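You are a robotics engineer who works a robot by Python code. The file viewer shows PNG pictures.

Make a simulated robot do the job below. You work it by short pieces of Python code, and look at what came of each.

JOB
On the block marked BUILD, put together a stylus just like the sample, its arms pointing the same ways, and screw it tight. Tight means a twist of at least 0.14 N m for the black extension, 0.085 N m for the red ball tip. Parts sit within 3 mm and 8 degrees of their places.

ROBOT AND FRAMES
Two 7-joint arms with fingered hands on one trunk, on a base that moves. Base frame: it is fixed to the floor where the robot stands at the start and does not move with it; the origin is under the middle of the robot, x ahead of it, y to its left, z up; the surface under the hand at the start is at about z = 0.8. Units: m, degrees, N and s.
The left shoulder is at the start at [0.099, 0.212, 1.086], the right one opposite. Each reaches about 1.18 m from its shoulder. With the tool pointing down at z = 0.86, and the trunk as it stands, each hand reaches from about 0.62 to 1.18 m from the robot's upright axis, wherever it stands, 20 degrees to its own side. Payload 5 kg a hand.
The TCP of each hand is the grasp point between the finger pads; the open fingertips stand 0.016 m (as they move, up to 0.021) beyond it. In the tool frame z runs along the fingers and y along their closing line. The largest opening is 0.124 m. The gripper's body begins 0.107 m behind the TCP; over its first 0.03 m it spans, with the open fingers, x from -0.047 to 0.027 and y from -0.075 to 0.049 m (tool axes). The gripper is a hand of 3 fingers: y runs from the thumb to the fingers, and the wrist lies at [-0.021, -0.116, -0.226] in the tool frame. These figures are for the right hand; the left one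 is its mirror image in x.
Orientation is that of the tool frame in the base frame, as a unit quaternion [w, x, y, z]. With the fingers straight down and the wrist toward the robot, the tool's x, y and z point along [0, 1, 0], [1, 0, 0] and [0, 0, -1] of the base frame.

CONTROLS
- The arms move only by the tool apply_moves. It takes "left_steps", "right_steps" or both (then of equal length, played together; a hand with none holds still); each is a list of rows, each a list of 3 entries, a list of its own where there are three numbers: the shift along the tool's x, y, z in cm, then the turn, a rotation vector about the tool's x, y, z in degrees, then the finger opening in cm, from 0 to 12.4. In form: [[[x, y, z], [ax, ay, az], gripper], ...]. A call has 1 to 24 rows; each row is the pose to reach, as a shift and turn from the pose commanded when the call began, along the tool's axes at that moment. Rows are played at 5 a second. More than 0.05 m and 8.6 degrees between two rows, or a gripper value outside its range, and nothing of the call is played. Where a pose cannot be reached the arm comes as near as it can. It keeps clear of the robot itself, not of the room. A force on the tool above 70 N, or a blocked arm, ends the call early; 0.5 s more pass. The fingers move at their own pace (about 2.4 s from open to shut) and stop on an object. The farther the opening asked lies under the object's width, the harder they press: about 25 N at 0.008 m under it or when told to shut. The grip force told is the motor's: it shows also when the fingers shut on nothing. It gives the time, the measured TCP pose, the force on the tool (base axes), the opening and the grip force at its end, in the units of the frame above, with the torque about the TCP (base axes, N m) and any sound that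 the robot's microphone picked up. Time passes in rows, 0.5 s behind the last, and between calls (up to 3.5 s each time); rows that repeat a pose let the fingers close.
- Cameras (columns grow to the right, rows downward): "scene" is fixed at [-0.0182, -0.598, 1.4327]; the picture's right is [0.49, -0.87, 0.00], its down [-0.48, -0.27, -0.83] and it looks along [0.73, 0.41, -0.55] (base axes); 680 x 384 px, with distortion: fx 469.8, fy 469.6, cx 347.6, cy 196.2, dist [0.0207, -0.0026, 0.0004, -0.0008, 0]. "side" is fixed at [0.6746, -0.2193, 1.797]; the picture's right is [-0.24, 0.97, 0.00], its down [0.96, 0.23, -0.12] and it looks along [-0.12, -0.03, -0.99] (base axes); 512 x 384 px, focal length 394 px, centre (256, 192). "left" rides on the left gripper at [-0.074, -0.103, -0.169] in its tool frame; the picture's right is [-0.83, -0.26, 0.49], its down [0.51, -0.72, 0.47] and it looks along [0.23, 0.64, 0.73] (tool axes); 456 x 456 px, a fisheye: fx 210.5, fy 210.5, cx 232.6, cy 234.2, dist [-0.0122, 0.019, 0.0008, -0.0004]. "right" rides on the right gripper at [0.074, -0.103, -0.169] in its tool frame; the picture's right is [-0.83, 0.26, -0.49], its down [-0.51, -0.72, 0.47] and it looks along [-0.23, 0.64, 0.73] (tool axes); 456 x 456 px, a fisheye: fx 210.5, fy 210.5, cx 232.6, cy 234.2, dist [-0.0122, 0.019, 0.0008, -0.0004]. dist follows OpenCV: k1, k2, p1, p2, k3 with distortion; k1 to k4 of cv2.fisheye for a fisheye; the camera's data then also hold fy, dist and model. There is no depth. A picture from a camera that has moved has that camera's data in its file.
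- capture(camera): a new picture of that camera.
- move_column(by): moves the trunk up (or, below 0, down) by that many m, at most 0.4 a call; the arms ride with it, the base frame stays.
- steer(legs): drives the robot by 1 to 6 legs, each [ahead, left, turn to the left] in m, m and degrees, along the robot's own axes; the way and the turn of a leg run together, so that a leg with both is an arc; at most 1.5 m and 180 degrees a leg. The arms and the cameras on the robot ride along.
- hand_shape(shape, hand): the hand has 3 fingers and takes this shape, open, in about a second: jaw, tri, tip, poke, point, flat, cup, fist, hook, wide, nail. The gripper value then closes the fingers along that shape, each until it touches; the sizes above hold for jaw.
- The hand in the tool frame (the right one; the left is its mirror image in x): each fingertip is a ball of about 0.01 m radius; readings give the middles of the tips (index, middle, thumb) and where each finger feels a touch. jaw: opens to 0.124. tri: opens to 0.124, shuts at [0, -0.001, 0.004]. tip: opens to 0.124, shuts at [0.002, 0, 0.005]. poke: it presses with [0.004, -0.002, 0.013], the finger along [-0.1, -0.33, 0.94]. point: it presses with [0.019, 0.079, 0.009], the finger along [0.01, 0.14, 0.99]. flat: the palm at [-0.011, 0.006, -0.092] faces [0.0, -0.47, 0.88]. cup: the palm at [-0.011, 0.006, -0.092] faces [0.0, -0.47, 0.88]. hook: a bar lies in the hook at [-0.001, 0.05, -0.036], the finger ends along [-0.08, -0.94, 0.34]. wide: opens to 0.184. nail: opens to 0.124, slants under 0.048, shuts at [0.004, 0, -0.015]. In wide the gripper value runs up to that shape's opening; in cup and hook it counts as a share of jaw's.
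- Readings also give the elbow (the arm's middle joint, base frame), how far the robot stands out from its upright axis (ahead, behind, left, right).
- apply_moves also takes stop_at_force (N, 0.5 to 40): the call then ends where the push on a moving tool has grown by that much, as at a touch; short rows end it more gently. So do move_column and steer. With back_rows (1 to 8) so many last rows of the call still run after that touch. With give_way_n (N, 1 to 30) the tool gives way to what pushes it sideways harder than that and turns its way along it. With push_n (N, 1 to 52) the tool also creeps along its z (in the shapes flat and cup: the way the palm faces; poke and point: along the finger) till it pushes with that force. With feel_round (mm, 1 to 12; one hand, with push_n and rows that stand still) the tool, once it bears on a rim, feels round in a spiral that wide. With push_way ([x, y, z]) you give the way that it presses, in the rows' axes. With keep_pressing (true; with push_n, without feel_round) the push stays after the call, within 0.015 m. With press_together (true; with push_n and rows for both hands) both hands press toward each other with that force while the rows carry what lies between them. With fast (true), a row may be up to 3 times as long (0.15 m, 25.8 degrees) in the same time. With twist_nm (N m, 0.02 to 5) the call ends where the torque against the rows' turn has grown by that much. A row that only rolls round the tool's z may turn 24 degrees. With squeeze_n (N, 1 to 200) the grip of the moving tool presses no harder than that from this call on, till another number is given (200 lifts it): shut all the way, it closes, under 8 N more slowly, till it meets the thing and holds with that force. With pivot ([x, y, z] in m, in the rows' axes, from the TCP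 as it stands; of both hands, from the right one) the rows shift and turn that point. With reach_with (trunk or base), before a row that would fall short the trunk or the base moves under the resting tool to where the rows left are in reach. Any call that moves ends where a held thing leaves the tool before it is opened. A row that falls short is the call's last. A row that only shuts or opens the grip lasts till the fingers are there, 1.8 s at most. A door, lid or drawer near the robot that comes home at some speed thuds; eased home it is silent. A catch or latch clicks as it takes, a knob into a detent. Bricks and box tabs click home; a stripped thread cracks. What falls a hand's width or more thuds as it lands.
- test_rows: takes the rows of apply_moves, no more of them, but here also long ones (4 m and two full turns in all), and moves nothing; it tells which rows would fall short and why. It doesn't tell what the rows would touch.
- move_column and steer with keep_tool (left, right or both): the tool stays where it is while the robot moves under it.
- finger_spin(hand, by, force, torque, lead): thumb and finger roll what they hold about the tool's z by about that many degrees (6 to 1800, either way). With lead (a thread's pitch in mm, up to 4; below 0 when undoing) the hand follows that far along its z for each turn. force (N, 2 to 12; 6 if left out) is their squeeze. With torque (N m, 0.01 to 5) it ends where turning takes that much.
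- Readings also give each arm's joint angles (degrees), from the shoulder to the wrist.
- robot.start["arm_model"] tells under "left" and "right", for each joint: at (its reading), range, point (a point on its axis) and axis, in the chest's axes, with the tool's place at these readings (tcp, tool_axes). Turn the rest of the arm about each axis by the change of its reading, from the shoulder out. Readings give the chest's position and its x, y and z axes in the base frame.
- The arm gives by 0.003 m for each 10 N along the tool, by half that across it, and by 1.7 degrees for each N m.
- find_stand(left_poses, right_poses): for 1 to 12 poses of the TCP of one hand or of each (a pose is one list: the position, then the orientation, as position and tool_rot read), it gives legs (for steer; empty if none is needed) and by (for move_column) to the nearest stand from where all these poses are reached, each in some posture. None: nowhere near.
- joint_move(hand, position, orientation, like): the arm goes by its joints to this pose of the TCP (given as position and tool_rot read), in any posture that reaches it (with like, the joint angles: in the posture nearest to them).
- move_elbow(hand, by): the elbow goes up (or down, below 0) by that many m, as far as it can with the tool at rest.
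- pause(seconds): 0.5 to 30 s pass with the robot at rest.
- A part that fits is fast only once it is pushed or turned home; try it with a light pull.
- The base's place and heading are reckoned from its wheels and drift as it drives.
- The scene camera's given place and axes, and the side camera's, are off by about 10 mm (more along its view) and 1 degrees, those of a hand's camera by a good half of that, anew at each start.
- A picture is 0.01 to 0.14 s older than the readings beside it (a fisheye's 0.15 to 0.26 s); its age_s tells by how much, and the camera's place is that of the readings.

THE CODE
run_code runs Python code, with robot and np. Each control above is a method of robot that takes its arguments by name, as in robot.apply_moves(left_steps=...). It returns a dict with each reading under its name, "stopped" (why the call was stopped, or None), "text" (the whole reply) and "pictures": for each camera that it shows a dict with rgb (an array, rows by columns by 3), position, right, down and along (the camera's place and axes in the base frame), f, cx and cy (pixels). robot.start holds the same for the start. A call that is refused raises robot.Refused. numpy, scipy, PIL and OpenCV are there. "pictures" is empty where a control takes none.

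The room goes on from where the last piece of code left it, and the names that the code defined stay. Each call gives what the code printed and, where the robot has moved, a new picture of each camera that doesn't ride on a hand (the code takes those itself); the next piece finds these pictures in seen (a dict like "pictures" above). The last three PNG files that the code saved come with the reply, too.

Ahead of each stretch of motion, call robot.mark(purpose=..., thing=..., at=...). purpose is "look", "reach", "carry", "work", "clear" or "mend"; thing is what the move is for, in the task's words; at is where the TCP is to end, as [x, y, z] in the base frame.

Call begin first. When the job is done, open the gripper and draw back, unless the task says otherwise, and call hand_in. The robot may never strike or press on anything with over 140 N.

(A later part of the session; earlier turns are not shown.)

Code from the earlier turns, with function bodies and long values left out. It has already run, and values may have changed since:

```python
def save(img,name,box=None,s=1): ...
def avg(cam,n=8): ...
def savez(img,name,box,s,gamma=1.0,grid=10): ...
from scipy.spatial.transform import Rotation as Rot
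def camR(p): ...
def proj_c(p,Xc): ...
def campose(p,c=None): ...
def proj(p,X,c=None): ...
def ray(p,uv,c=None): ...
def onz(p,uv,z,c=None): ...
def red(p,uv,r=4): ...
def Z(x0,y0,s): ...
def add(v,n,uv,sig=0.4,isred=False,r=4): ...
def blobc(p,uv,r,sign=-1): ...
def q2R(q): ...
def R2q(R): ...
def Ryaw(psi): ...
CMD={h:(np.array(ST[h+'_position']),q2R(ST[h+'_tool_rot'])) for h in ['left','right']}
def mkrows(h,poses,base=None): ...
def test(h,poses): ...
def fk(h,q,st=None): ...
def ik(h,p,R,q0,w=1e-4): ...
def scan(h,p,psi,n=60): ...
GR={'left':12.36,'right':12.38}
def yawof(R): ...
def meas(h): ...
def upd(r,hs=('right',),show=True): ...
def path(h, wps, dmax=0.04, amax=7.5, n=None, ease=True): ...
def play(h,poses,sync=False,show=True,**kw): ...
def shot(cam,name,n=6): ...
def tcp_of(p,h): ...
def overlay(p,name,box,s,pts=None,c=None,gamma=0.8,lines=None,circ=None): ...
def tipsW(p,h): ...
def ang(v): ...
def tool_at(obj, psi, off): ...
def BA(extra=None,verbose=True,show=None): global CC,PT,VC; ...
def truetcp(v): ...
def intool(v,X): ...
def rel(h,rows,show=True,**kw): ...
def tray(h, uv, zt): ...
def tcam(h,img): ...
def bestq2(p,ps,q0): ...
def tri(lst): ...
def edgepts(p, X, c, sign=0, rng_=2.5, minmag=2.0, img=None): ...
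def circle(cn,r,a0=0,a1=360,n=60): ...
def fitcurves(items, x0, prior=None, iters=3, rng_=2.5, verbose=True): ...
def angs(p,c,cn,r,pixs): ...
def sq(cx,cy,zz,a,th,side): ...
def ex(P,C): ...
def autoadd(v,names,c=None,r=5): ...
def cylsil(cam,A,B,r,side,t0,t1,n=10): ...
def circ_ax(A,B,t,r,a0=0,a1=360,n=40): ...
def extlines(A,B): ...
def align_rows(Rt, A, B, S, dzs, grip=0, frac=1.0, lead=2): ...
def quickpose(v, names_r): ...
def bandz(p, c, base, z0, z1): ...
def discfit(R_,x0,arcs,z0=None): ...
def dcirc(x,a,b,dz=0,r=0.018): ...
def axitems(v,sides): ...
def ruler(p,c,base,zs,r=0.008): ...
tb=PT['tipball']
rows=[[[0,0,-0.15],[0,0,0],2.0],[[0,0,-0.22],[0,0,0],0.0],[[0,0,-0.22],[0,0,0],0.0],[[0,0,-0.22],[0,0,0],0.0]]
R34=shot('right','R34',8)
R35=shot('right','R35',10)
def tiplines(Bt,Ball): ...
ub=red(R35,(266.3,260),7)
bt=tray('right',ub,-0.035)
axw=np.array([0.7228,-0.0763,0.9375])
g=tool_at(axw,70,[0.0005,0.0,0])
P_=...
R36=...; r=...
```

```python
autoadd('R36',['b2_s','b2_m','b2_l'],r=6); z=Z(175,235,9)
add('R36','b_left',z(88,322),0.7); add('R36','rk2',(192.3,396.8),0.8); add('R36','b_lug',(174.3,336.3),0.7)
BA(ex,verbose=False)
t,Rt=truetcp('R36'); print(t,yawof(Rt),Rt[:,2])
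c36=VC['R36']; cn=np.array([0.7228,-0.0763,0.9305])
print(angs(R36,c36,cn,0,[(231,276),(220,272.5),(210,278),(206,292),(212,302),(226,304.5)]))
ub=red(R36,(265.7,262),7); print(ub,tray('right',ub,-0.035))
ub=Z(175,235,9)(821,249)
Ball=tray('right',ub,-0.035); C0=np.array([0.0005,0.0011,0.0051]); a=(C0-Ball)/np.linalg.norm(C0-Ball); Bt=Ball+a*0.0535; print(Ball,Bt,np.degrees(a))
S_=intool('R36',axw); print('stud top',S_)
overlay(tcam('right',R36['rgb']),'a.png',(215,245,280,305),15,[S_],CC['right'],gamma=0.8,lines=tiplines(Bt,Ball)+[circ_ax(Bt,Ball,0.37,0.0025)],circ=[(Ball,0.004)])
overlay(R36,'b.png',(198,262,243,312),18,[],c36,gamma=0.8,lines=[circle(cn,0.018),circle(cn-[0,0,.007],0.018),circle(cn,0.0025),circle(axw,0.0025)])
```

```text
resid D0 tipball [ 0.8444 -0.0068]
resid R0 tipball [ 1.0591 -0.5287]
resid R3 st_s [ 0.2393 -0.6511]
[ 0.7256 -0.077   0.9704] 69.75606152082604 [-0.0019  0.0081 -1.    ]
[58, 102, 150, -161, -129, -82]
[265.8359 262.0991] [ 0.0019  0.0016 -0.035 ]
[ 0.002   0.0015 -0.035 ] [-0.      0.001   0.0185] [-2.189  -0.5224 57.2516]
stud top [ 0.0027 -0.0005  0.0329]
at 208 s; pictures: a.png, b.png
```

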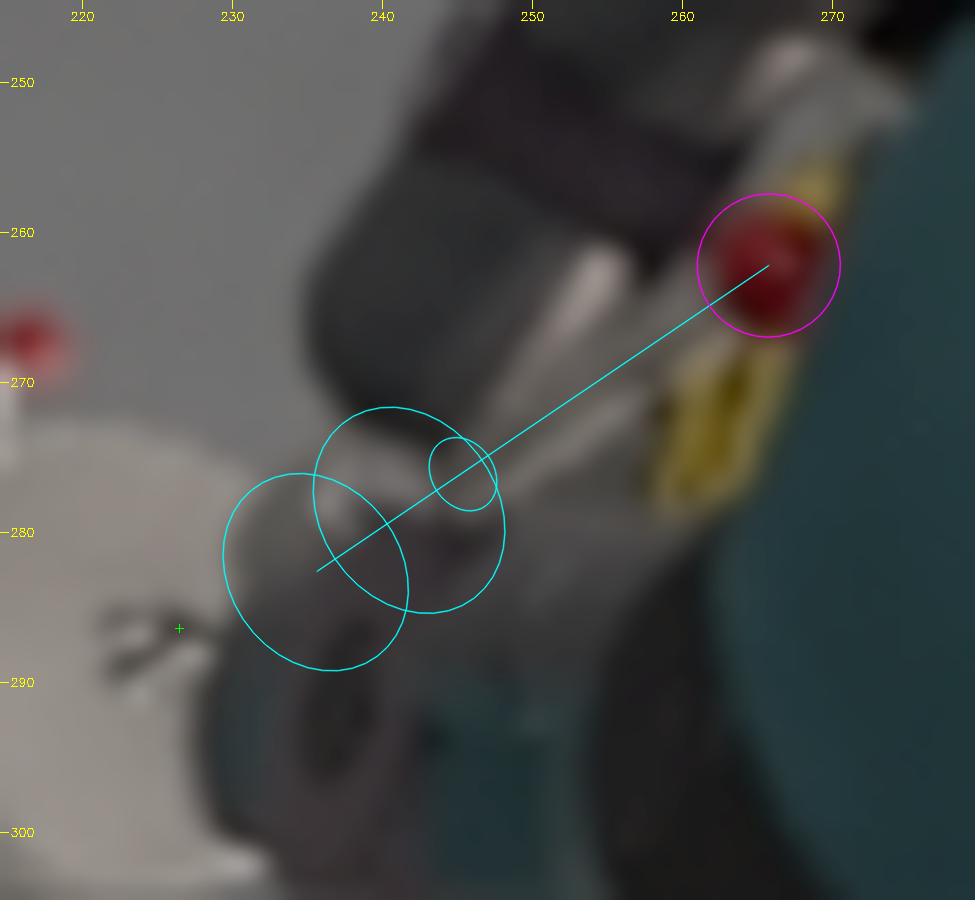

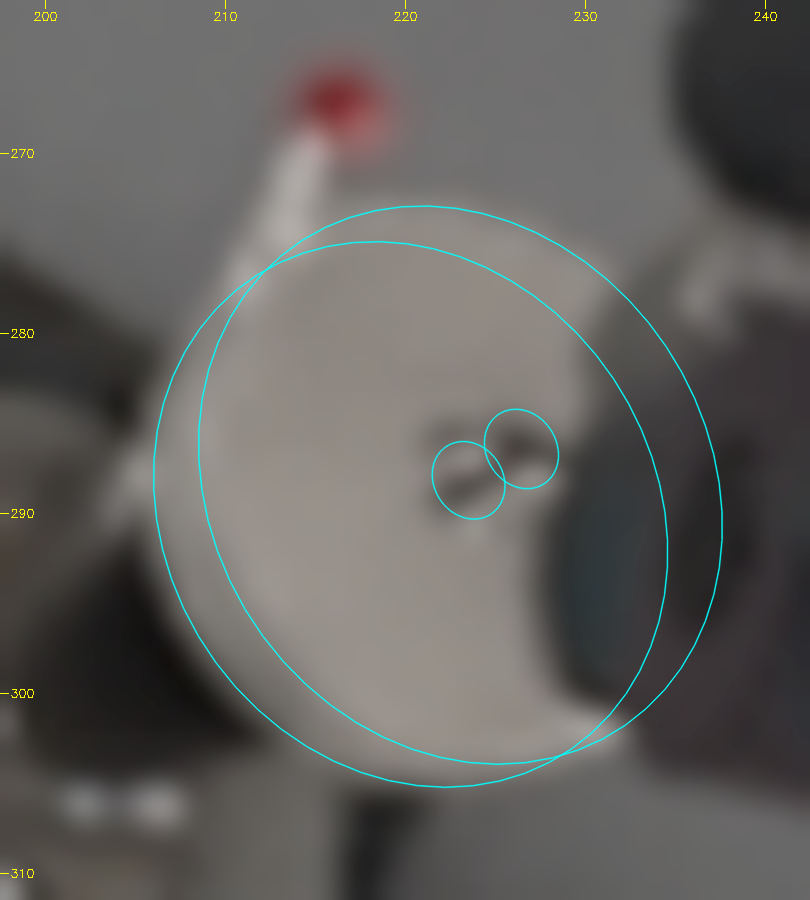

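```python
CMD['right']=(t,Rt)
rows=align_rows(Rt,Ball,Bt,S_,[0.003,0.007,0.010,0.012,0.013,0.014,0.015,0.016,0.017,0.018,0.019,0.020,0.021,0.022],frac=0.8)
r=rel('right',rows,stop_at_force=1.5)
R37=shot('right','R37',10); print(tcp_of(R37,'right')[0])
t,Rt=quickpose('R37',[('b2_s',6),('b2_m',6)]); print(t,yawof(Rt),Rt[:,2]); S_=intool('R37',axw); print(S_)
overlay(tcam('right',R37['rgb']),'a.png',(205,245,280,310),13,[S_],CC['right'],gamma=0.8,lines=tiplines(Bt,Ball),circ=[(Ball,0.004)])
overlay(R37,'b.png',(175,235,285,340),9,PT.values(),VC['R37'],gamma=0.8,lines=[circle(cn,0.018),circle(cn-[0,0,.007],0.018)])
```

```text
rot [-0.0975  1.5412  0.0103] shift mm [ 2.2759 -1.3982  0.0112]
t 210.7 stopped: stopped in row 9 (right hand): the force on the tool changed by as much as was asked; the commanded pose now lies on the row's line, as far along as the tool got
right p [ 0.7235 -0.0784  0.9538] cmd [ 0.7235 -0.0784  0.9538] yaw 69.60 z [-0.0242  0.0125 -0.9996] F [-1.1, 0.9, 0.1] M [0.0, 0.01, 0.01] w 0.01 grip 3.4
  tips [[0.0035, 0.0151, 0.0051], [-0.0119, -0.0042, -0.0658], [0.0, -0.0141, 0.0039]] q [-20.9, 127.9, 57.1, 106.4, 128.0, -46.7, -32.0] elbow [0.3854, -0.4905, 1.248]
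{'right_touch': [[0.0014, 0.0074, 0.0053], None, [0.0, -0.0057, 0.0051]], "right joints allow a turn about the tool's z of": [150.0, -110.0], 'stopped in row 9 (right hand)': "the force on the tool changed by as much as was asked; the commanded pose now lies on the row's line, as far along as the tool got"}
[ 0.7222 -0.0777  0.9553]
R37 dpose [ 0.0652 -0.0921 -0.2042] [ 0.0099 -0.0046 -0.0152] res [[0.06, 0.06], [-0.06, -0.06]]
[ 0.7221 -0.0777  0.9556] 69.76786577051139 [-0.0222  0.0118 -0.9997]
[-0.0006  0.0015  0.0181]
at 211 s; pictures: scene, side, a.png, b.png
```

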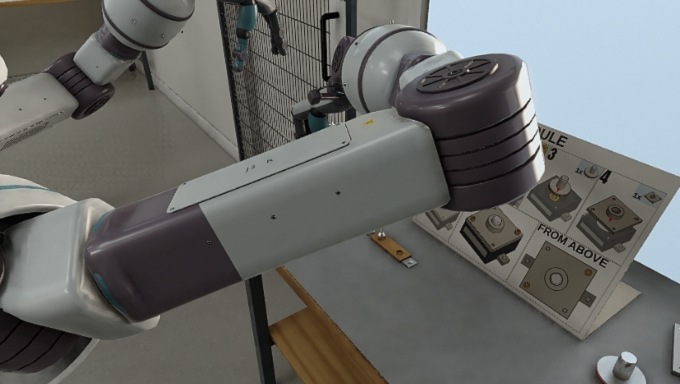

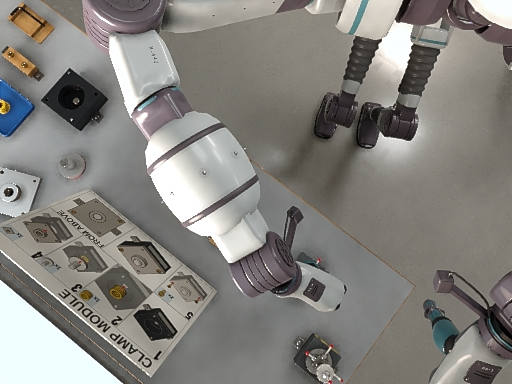

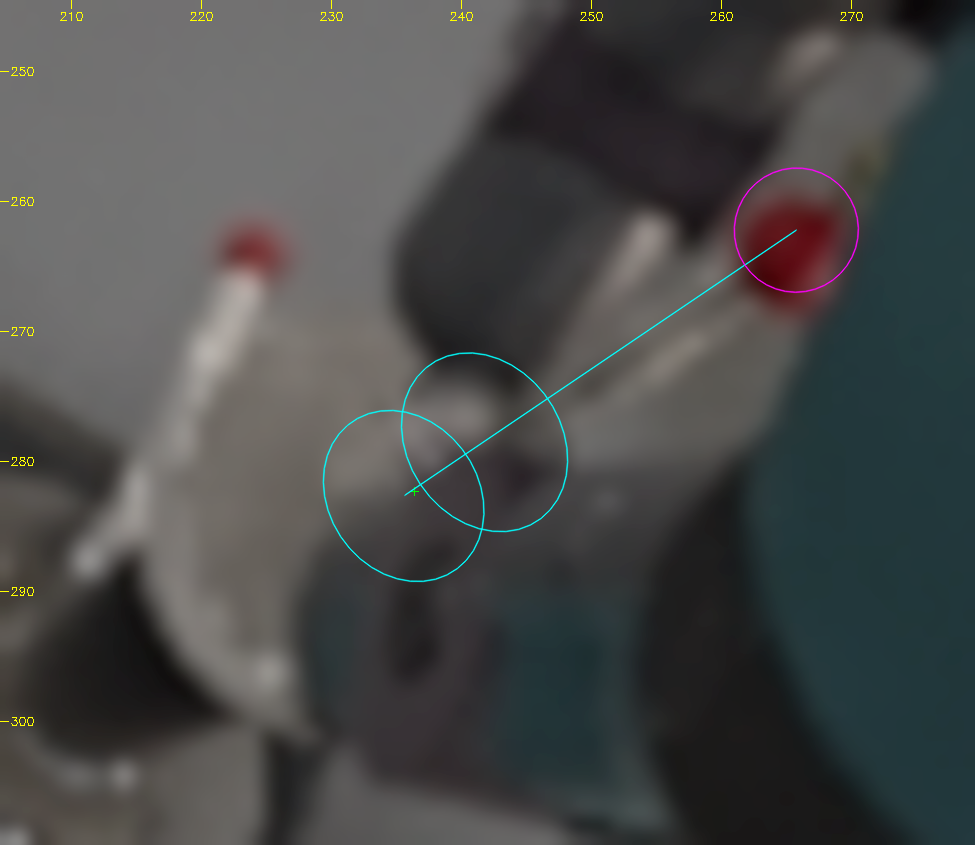

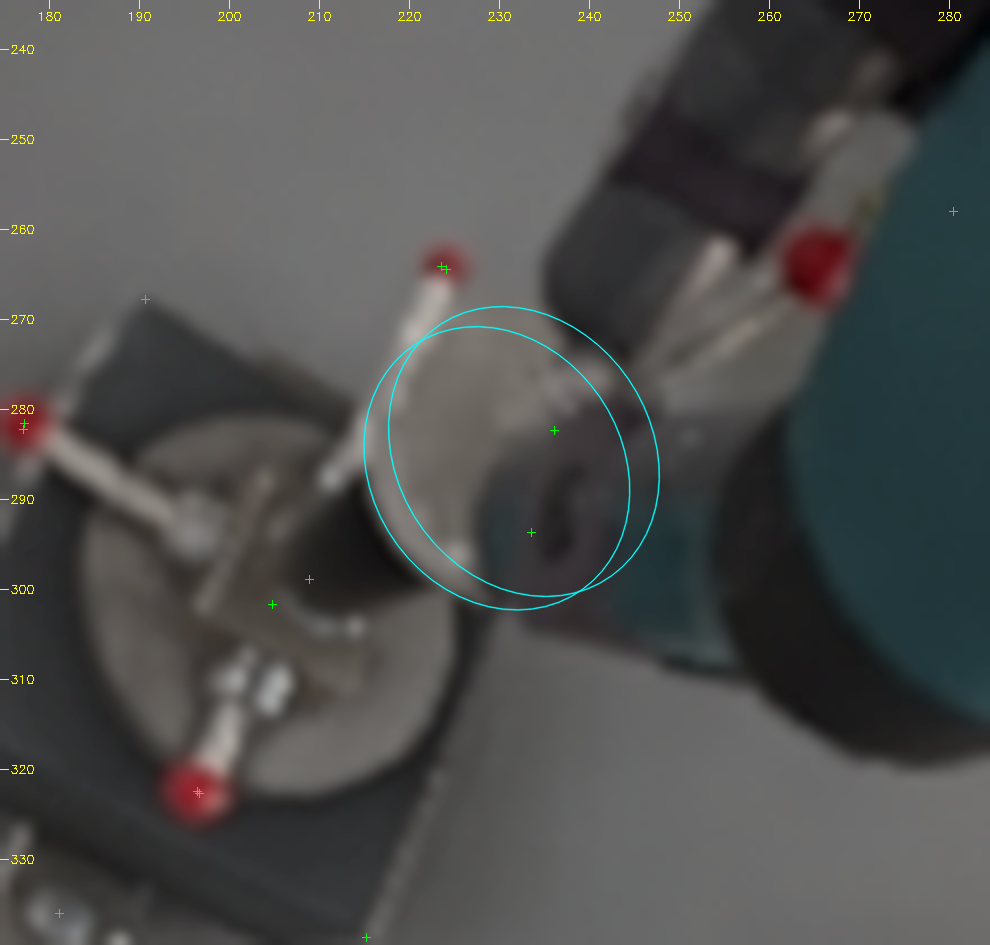

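```python
robot.mark(purpose='work',thing='red ball tip',at=[0.723,-0.077,0.948])
dn=meas('right')[1].T@np.array([0,0,-1.])
angles=[0,0,2,5,9,14,19,24,29,34,39,44,48,51,52,52]
rows=[[[0,0,0],[float(v) for v in dn*a],0] for a in angles]
r=robot.test_rows(right_steps=rows); print(r['text'])
if 'every row is in reach' in r['text']:
    r=rel('right',rows,push_n=2.5,push_way=[float(v) for v in dn],pivot=[0.0,0.0014,0.005])
    R38=shot('right','R38',10); print(tcp_of(R38,'right')[0])
    t,Rt=quickpose('R38',[('b2_s',6),('b2_m',6),('b2_l',6),('sa_m',4),('sa_l',4)]); print(t,yawof(Rt),Rt[:,2]); S_=intool('R38',axw); print(S_)
    overlay(tcam('right',R38['rgb']),'a.png',(205,245,280,310),13,[S_,intool('R38',axw+[0,0,0.05])],CC['right'],gamma=0.8,lines=tiplines(Bt,Ball),circ=[(Ball,0.004)])
```

```text
every row is in reach
right fingertips at the last pose, as now bent (base frame): [[0.736, -0.07, 0.95], [0.723, -0.092, 1.02], [0.708, -0.082, 0.951]]
t 214.0 stopped: None
right p [ 0.7211 -0.0776  0.9512] cmd [ 0.7211 -0.0776  0.9512] yaw 17.81 z [-0.002   0.0312 -0.9995] F [0.2, -0.4, 2.1] M [0.01, 0.01, 0.02] w 0.0096 grip 4.0
  tips [[0.0035, 0.0151, 0.0051], [-0.0121, -0.0034, -0.0666], [0.0001, -0.0153, 0.0034]] q [1.9, 141.7, 29.7, 120.8, 83.5, -29.9, 61.6] elbow [0.3509, -0.4149, 1.3929]
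{'right_touch': [[-0.0002, 0.0081, 0.0058], None, [0.0001, -0.0063, 0.001]], "right joints allow a turn about the tool's z of": [100.0, -160.0]}
[ 0.7214 -0.0756  0.951 ]
R38 dpose [-0.0023  1.0842 -1.5128] [ 0.3378 -0.3308 -0.7607] res [[-0.27, -0.04], [0.24, 0.26], [0.15, 0.18], [0.01, -0.22], [-0.25, -0.29]]
[ 0.7204 -0.075   0.9517] 18.722008221054338 [-0.0013  0.0261 -0.9997]
[-0.0023  0.0017  0.0142]
at 214 s; pictures: scene, side, a.png
```

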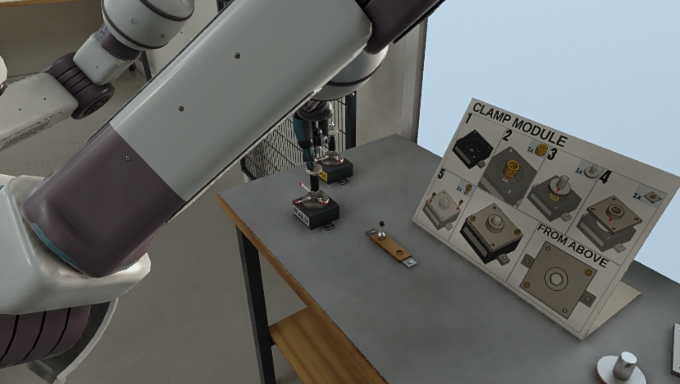

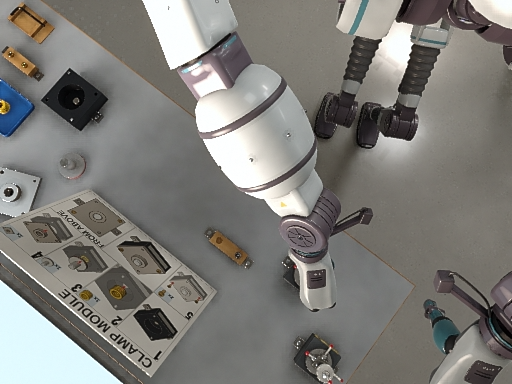

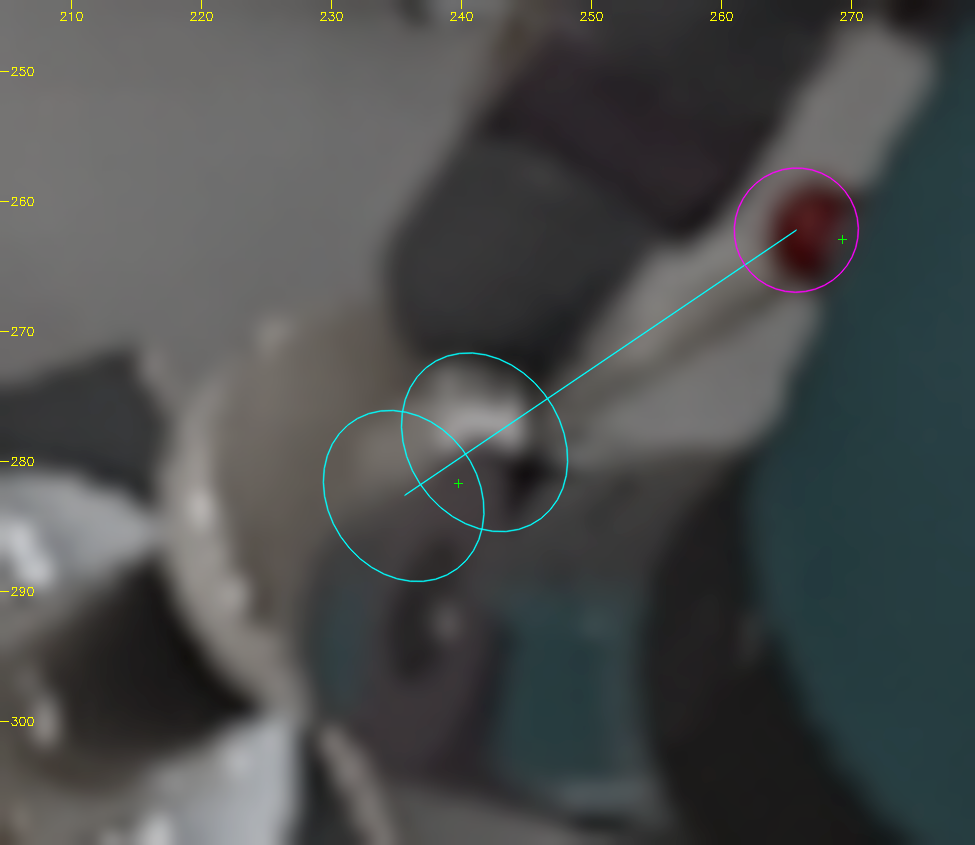

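```python
r=rel('right',[[[0,0,z_],[0,0,0],0.0] for z_ in (-0.08,-0.16,-0.16,-0.16,-0.16)]); CMD['right']=meas('right')
R39=shot('right','R39',10); S39=shot('scene','S39',8); print(tcp_of(R39,'right')[0])
t,Rt=quickpose('R39',[('b2_s',6),('b2_m',6),('b2_l',6),('sa_m',4),('sa_l',4)]); print(t,yawof(Rt),Rt[:,2]); S_=intool('R39',axw); print(S_)
B_=intool('R39',[axw[0],axw[1],0.934]); A_=intool('R39',[axw[0],axw[1],0.9875])
overlay(tcam('right',R39['rgb']),'a.png',(205,245,280,310),13,[],CC['right'],gamma=0.8,lines=tiplines(B_,A_),circ=[(A_,0.004)])
overlay(S39,'b.png',(285,125,345,190),14,[[axw[0],axw[1],z_] for z_ in (0.9305,0.984)],CC['scene'],gamma=0.7)
```

```text
t 215.1 stopped: None
right p [ 0.7213 -0.0776  0.9515] cmd [ 0.7211 -0.0776  0.9528] yaw 17.98 z [-0.006   0.0291 -0.9996] F [0.0, 0.3, -0.2] M [0.01, 0.01, 0.0] w 0.0096 grip 3.5
  tips [[0.0035, 0.0151, 0.0051], [-0.0122, -0.0044, -0.0657], [0.0002, -0.0152, 0.0043]] q [-0.2, 139.2, 32.9, 120.8, 82.6, -33.1, 60.7] elbow [0.3482, -0.4279, 1.3784]
{'left_mean force': [0.18, 0.22, 0.05], 'right_mean force': [-0.53, 0.69, 0.3], 'right_touch': [[-0.0002, 0.0076, 0.0052], None, [-0.0001, -0.0061, 0.0033]], "right joints allow a turn about the tool's z of": [100.0, -160.0]}
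[ 0.7216 -0.0757  0.9514]
R39 dpose [-0.1045  0.5875 -0.563 ] [ 0.0536 -0.0125  0.0536] res [[-0.3, -0.08], [0.07, 0.26], [0.14, -0.02], [0.09, -0.06], [-0.06, -0.08]]
[ 0.7209 -0.0758  0.9515] 17.937277090871024 [-0.0012  0.0283 -0.9996]
[-0.0014  0.0015  0.014 ]
at 215 s; pictures: scene, side, a.png, b.png
```

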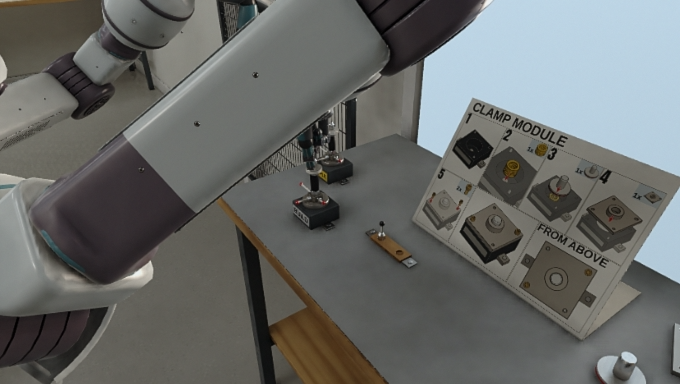

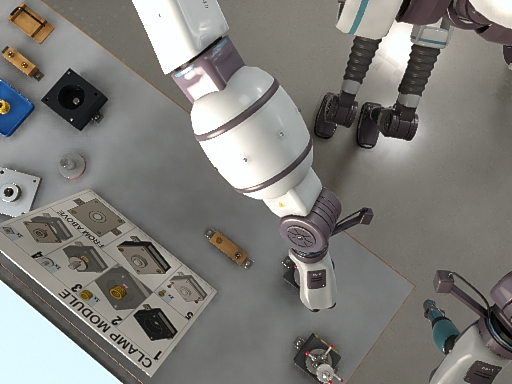

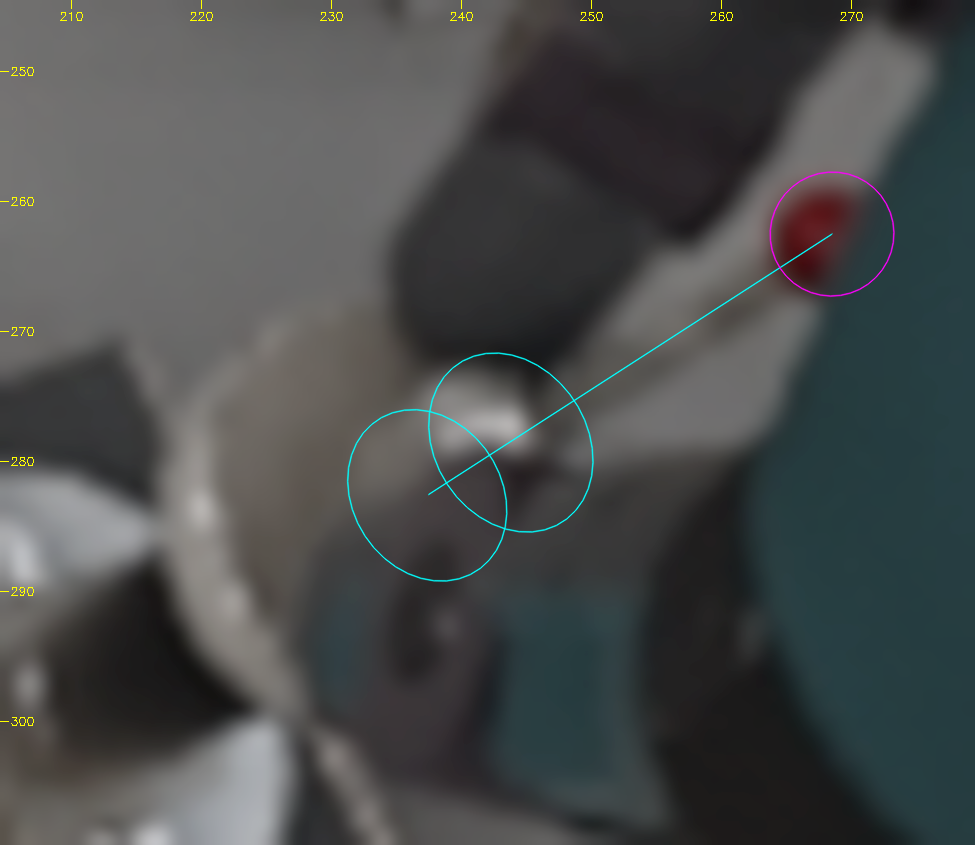

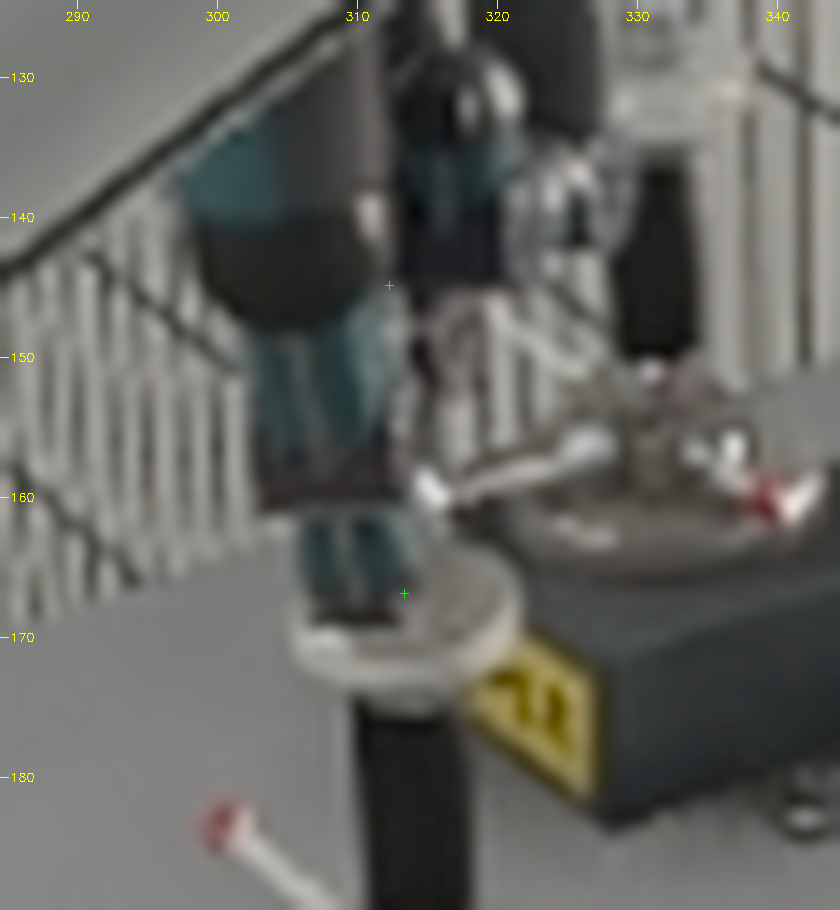

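```python
dn=Rt.T@np.array([0,0,-1.]); rv=np.degrees(np.cross([0,0,1.],dn)); print(rv)
C_=intool('R39',[axw[0],axw[1],0.9465]); sh=(C_[:2]-np.array([0.001,0.0008]))*100; print(C_,sh)
rows=[[[0,0,0],[0,0,0],1.8],[[float(sh[0])*.6,float(sh[1])*.6,0.15],[float(v) for v in rv*0.6],1.8],[[float(sh[0]),float(sh[1]),0.25],[float(v) for v in rv],1.8],[[float(sh[0]),float(sh[1]),0.25],[float(v) for v in rv],1.8]]
r=rel('right',rows,pivot=[0,0,0.005]); CMD['right']=meas('right')
def chk(name,zb,extra=[]):
    global t,Rt
    p=shot('right',name,10)
    t,Rt=quickpose(name,[('b2_s',6),('b2_m',6),('b2_l',6),('sa_m',4),('sa_l',4)]+extra); print(t,yawof(Rt),Rt[:,2],'axis at pinch',intool(name,[axw[0],axw[1],t[2]-0.005]))
    B_=intool(name,[axw[0],axw[1],zb]); A_=intool(name,[axw[0],axw[1],zb+0.0535])
    overlay(tcam('right',p['rgb']),'a.png',(205,245,280,310),13,[],CC['right'],gamma=0.8,lines=tiplines(B_,A_),circ=[(A_,0.004)]); return p
R40=chk('R40',0.934)
```

```text
[ 0.4366 -1.5641  0.    ]
[-0.0012  0.0016  0.005 ] [-0.2181  0.0781]
t 217.1 stopped: None
right p [ 0.7235 -0.0775  0.9494] cmd [ 0.7227 -0.0794  0.9489] yaw 17.98 z [-0.0021  0.004  -1.    ] F [-0.2, 0.0, 0.8] M [0.0, 0.0, -0.01] w 0.0173 grip 0.0
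  tips [[0.0022, 0.0184, 0.0046], [-0.0134, -0.0039, -0.0572], [0.0002, -0.0185, 0.0038]] q [-2.1, 137.9, 35.8, 120.6, 81.6, -36.6, 60.0] elbow [0.3552, -0.4378, 1.3654]
{"right joints allow a turn about the tool's z of": [100.0, -160.0]}
R40 dpose [-0.0973  0.1224  0.3359] [-0.0951 -0.0116 -0.0304] res [[0.1, -0.17], [-0.15, 0.1], [0.08, -0.02], [-0.11, 0.05], [0.07, 0.06]]
[ 0.7228 -0.077   0.9495] 17.974239701704082 [-0.003   0.0007 -1.    ] axis at pinch [0.0007 0.0002 0.005 ]
at 217 s; pictures: scene, side, a.png
```

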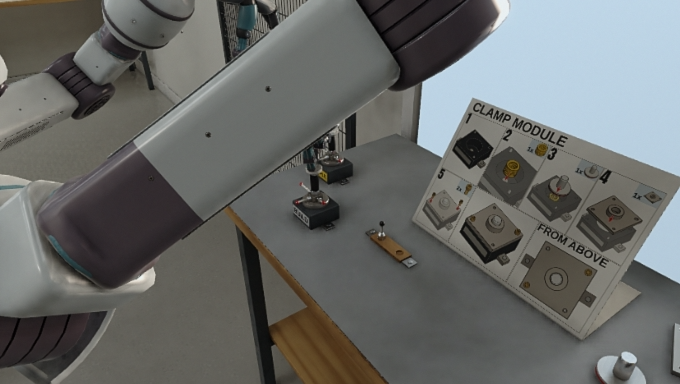

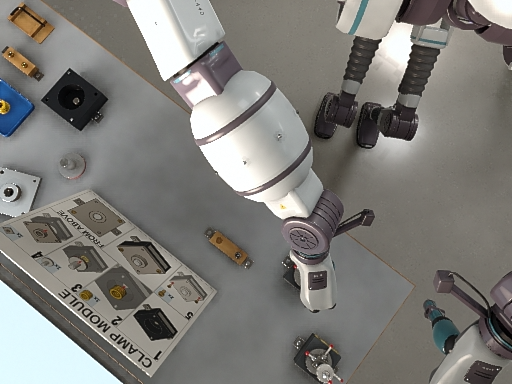

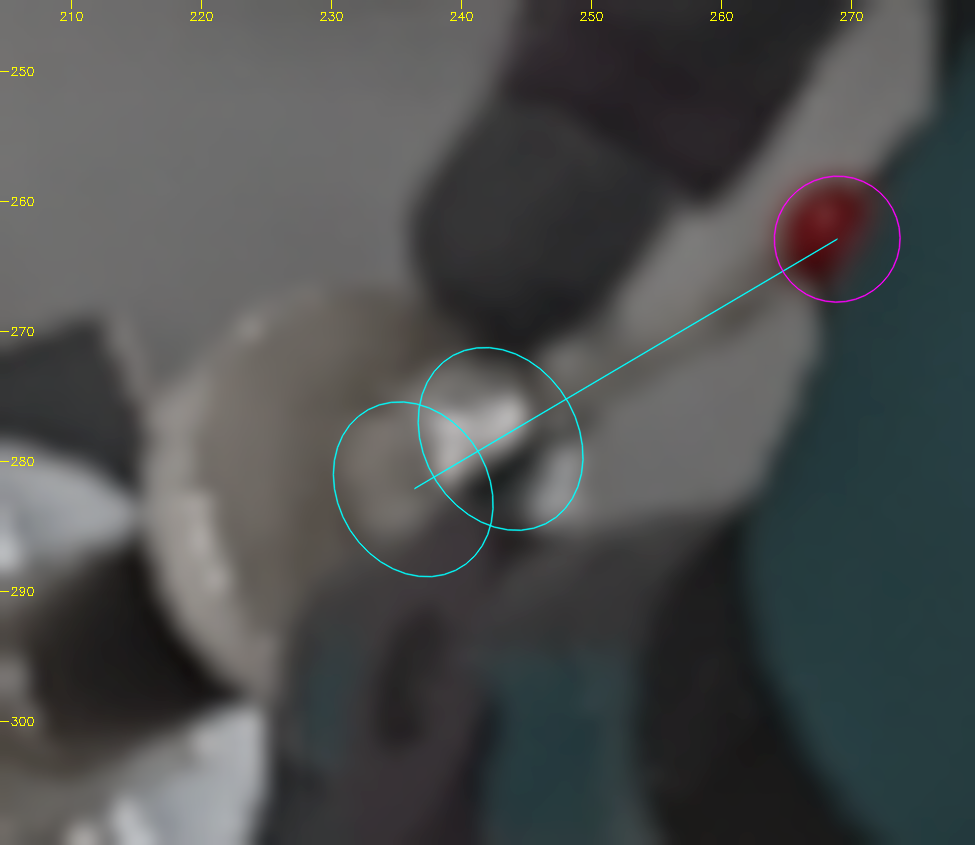

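```python
r=robot.finger_spin(hand='right',by=900,force=6,torque=0.05,lead=0.5); upd(r); CMD['right']=meas('right')
print(r['text'].split('chest axes')[1])
R41=chk('R41',0.9315)
```

```text
t 259.3 stopped: None
right p [ 0.7219 -0.0783  0.9483] cmd [ 0.7235 -0.0775  0.9494] yaw 17.98 z [-0.0021  0.004  -1.    ] F [-0.1, -0.8, 0.9] M [0.03, -0.01, 0.03] w 0.0148 grip 0.1
  tips [[0.0096, 0.017, 0.0044], [-0.0132, -0.004, -0.0616], [-0.0061, -0.0172, 0.0029]] q [-2.2, 137.9, 35.8, 120.6, 81.4, -36.5, 60.2] elbow [0.3552, -0.4378, 1.3654]
{'left_mean force': [0.15, -0.21, -0.03], 'right_mean force': [-0.42, -0.03, -0.05], 'fingers rolled': 901.0, 'strokes': 20}
: [[0.8098, -0.0007, -0.5867], [0.0008, 1.0, 0.0], [0.5867, -0.0005, 0.8098]]
fingers rolled: 901.0
strokes: 20
R41 dpose [-1.1891  0.0689 -0.7298] [ 0.0287 -0.2003  0.1687] res [[-0.2, 0.09], [-0.11, 0.03], [0.34, -0.01], [0.06, -0.1], [-0.13, -0.02]]
[ 0.7226 -0.0773  0.9488] 17.89038957073351 [-0.0047  0.0045 -1.    ] axis at pinch [0.0009 0.0005 0.005 ]
at 259 s; pictures: scene, side, a.png
```

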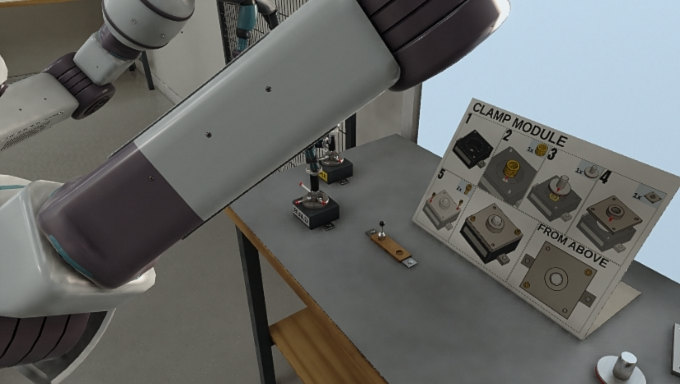

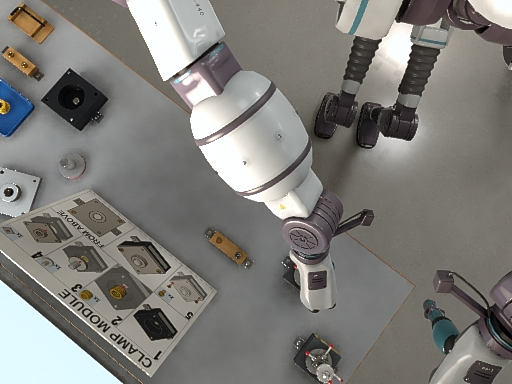

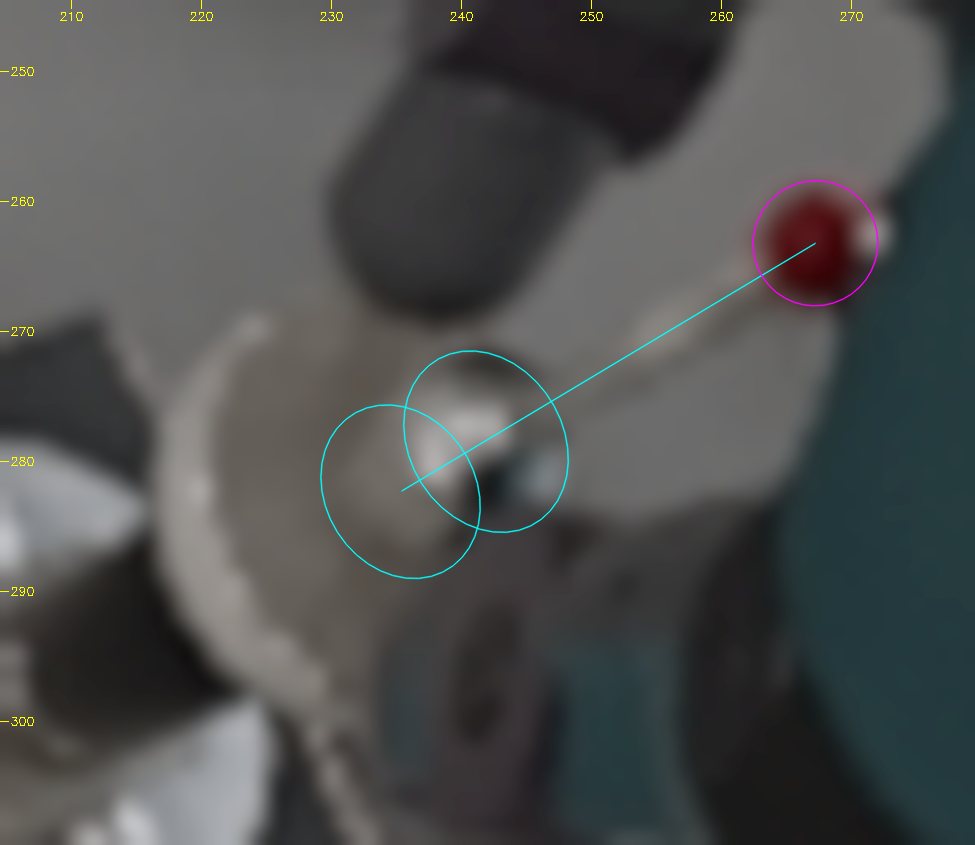

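```python
r=robot.finger_spin(hand='right',by=450,force=6,torque=0.05,lead=0.8); upd(r); CMD['right']=meas('right')
print(r['text'].split('chest axes')[1])
R42=chk('R42',0.9305)
```

```text
t 283.1 stopped: the twist at the wrist rose to the torque asked for
right p [ 0.7231 -0.0771  0.9476] cmd [ 0.7219 -0.0783  0.9483] yaw -5.10 z [-0.0005  0.0212 -0.9998] F [-0.5, 0.1, 0.6] M [-0.02, -0.02, -0.02] w 0.0162 grip 0.1
  tips [[0.0013, 0.018, 0.005], [-0.0132, -0.0031, -0.0568], [-0.0004, -0.0187, 0.0042]] q [-4.1, 140.9, 39.6, 122.4, 74.3, -51.5, 89.3] elbow [0.3755, -0.4167, 1.371]
{'left_mean force': [0.06, 0.11, 0.06], 'right_mean force': [-0.27, 0.34, -0.06], 'fingers rolled': 118.0, 'strokes': 4}
: [[0.8102, -0.0007, -0.5861], [0.0008, 1.0, 0.0], [0.5861, -0.0005, 0.8102]]
fingers rolled: 118.0
strokes: 4
stopped: the twist at the wrist rose to the torque asked for
R42 dpose [-0.0425  0.065  -0.7737] [-0.0011 -0.1275 -0.0728] res [[-0.09, 0.04], [0.17, 0.17], [-0.02, -0.17], [-0.12, -0.1], [0.03, 0.06]]
[ 0.723  -0.0763  0.9487] -4.964926906575085 [-0.0033  0.0214 -0.9998] axis at pinch [-0.0001 -0.0002  0.005 ]
at 283 s; pictures: scene, side, a.png
```

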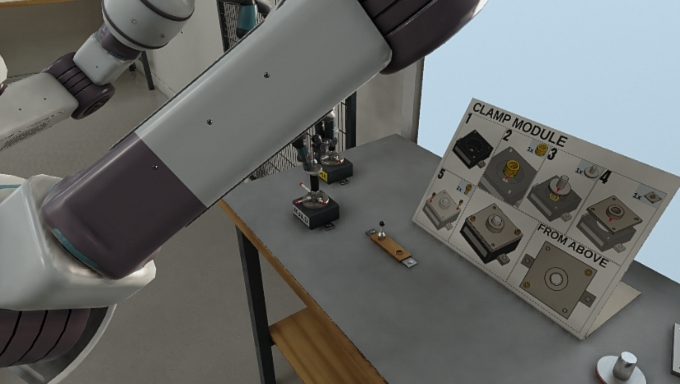

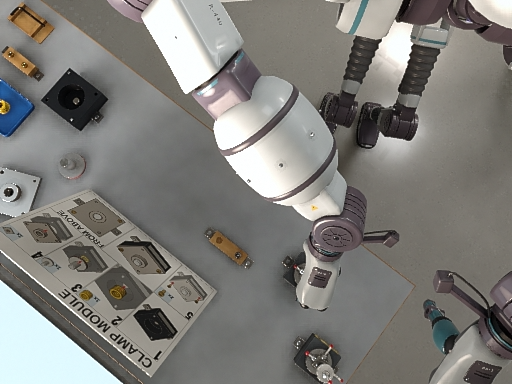

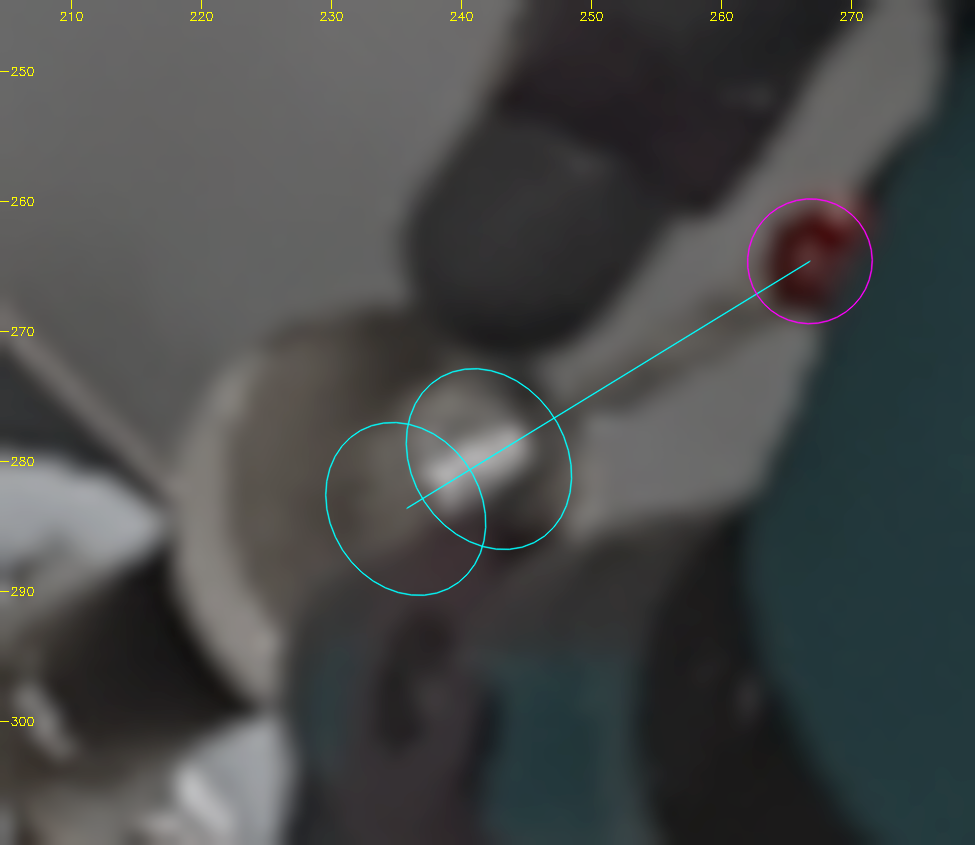

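```python
CMD['right']=(0.5*(t+meas('right')[0]),Rot.from_matrix([Rt,meas('right')[1]]).mean().as_matrix()); GR['right']=2.2
g=tool_at([axw[0],axw[1],0.9472],50,[0.001,0.0005,0])
P_=path('right',[([g[0],g[1],0.949],20,2.6),([g[0],g[1],0.9472],50,2.2)],amax=6.5); P_.append(P_[-1]); P_.append(P_[-1]); print(len(P_))
r=test('right',P_)
if 'every row is in reach' in r['text']:
    r=play('right',P_)
    R43=chk('R43',0.9305)
```

```text
12
every row is in reach
right fingertips at the last pose, as now bent (base frame): [[0.733, -0.062, 0.942], [0.731, -0.089, 1.004], [0.711, -0.092, 0.943]]
t 285.7 stopped: None
right p [ 0.7247 -0.0773  0.9475] cmd [ 0.7232 -0.0773  0.9472] yaw 50.12 z [ 0.0044  0.0005 -1.    ] F [0.0, 0.2, -0.9] M [0.05, 0.0, 0.0] w 0.0224 grip 0.1
  tips [[0.002, 0.0208, 0.0047], [-0.0132, -0.0031, -0.0568], [-0.0003, -0.0222, 0.0045]] q [-15.3, 127.8, 51.2, 113.5, 107.6, -38.6, 1.5] elbow [0.3677, -0.4937, 1.2705]
{'left_mean force': [-0.03, 0.3, 0.05], 'right_mean force': [-0.07, 0.34, 0.27], "right joints allow a turn about the tool's z of": [130.0, -130.0]}
R43 dpose [-0.475   0.2283 -0.6974] [-0.1192  0.558   0.3003] res [[0.07, -0.33], [-0.14, 0.1], [-0.72, -0.02], [5.49, 2.62], [0.12, -0.25]]
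[ 0.7233 -0.0782  0.9484] 49.45402061160113 [ 0.013   0.0006 -0.9999] axis at pinch [0.0017 0.0011 0.005 ]
at 286 s; pictures: scene, side, a.png
```

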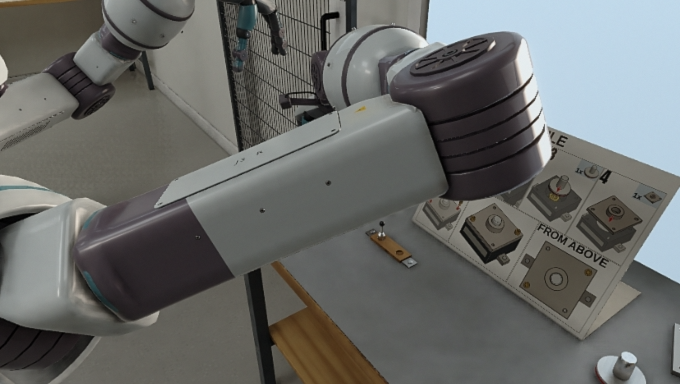

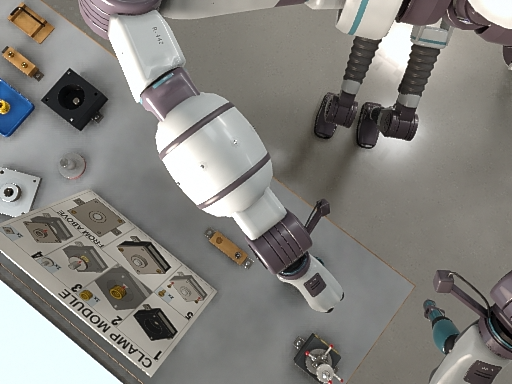

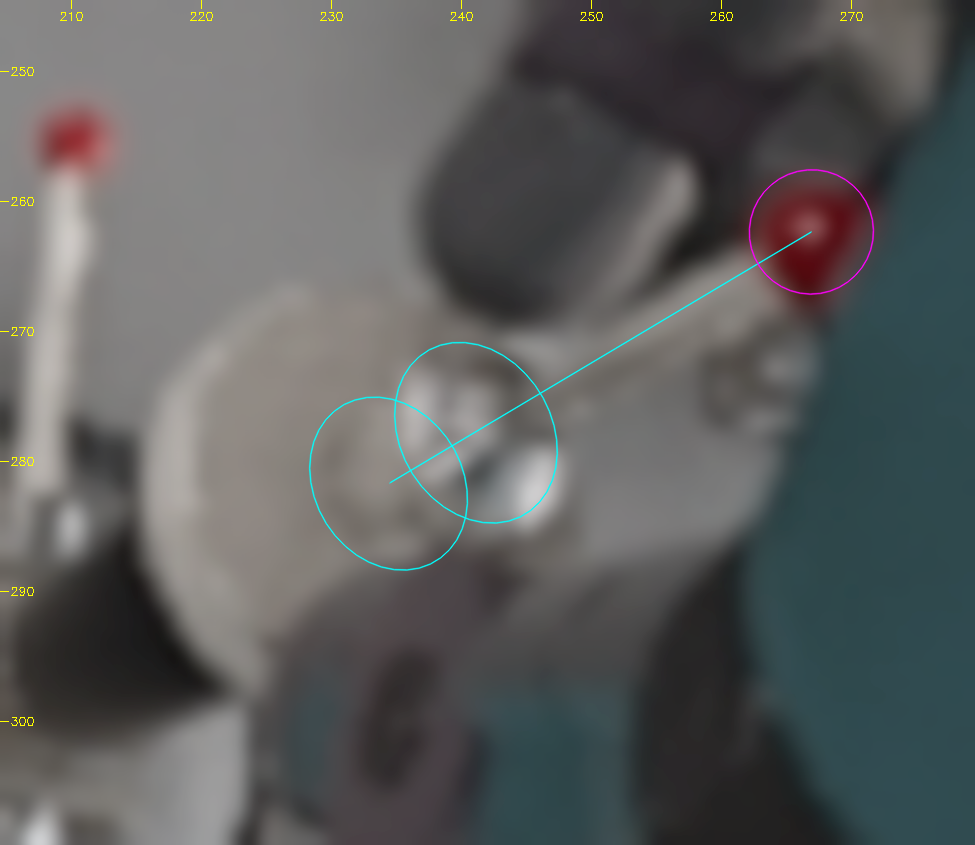

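```python
rows=[[[0.04,0.03,0.1],[0,0,0],1.9],[[0.04,0.03,0.12],[0,0,0],0.0],[[0.04,0.03,0.12],[0,0,0],0.0],[[0.04,0.03,0.12],[0,0,0],0.0],[[0.04,0.03,0.12],[0,0,0],0.0]]
r=rel('right',rows,squeeze_n=16)
```

```text
t 287.9 stopped: None
right p [ 0.7234 -0.0771  0.9459] cmd [ 0.7231 -0.0768  0.946 ] yaw 50.01 z [ 0.0019 -0.0007 -1.    ] F [1.8, 0.2, 0.2] M [0.12, -0.12, 0.0] w 0.0128 grip 16.0
  tips [[0.0028, 0.015, 0.0044], [-0.0112, -0.0041, -0.0696], [0.0, -0.016, 0.0034]] q [-15.4, 127.9, 51.3, 113.4, 107.8, -38.7, 1.4] elbow [0.3675, -0.4934, 1.2696]
{'left_mean force': [-0.01, -0.1, 0.03], 'right_mean force': [1.11, 0.78, 0.0], 'right_touch': [[-0.001, 0.0158, 0.0151], None, [-0.0002, -0.0126, 0.0067]], "right joints allow a turn about the tool's z of": [130.0, -130.0]}
at 288 s; pictures: scene, side
```

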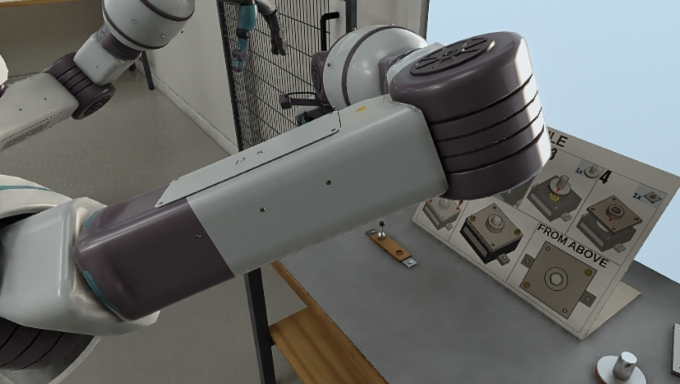

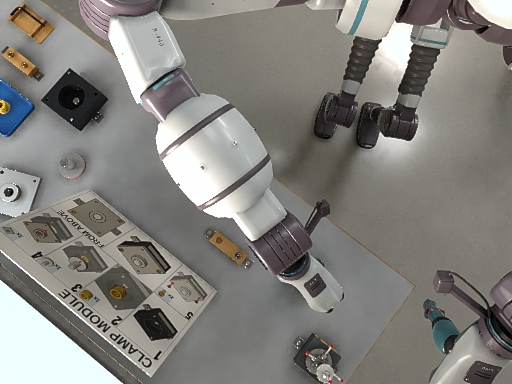

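```python
robot.mark(purpose='mend',thing='red ball tip',at=[0.723,-0.077,0.948])
rows=[[[0,0,0],[0,0,0],1.9],[[0,0,-0.22],[0,0,0],1.9],[[0,0,-0.22],[0,0,0],0.0],[[0,0,-0.22],[0,0,0],0.0],[[0,0,-0.22],[0,0,0],0.0]]
r=rel('right',rows,squeeze_n=16)
```

```text
t 290.5 stopped: None
right p [ 0.7232 -0.0768  0.9494] cmd [ 0.7231 -0.0768  0.9482] yaw 50.01 z [-0.0032 -0.0031 -1.    ] F [-1.8, -0.5, 1.5] M [0.06, 0.02, -0.02] w 0.0068 grip 7.3
  tips [[0.003, 0.0133, 0.0049], [-0.0122, -0.0046, -0.0689], [-0.0002, -0.016, 0.0037]] q [-15.2, 128.0, 51.3, 113.4, 108.0, -39.0, 1.6] elbow [0.367, -0.4926, 1.2702]
{'left_mean force': [-0.17, 0.06, 0.08], 'right_mean force': [-0.88, -0.37, 1.01], 'right_touch': [[0.0028, 0.0091, 0.0084], None, [-0.0006, -0.0078, 0.0042]], "right joints allow a turn about the tool's z of": [130.0, -130.0]}
at 290 s; pictures: scene, side
```

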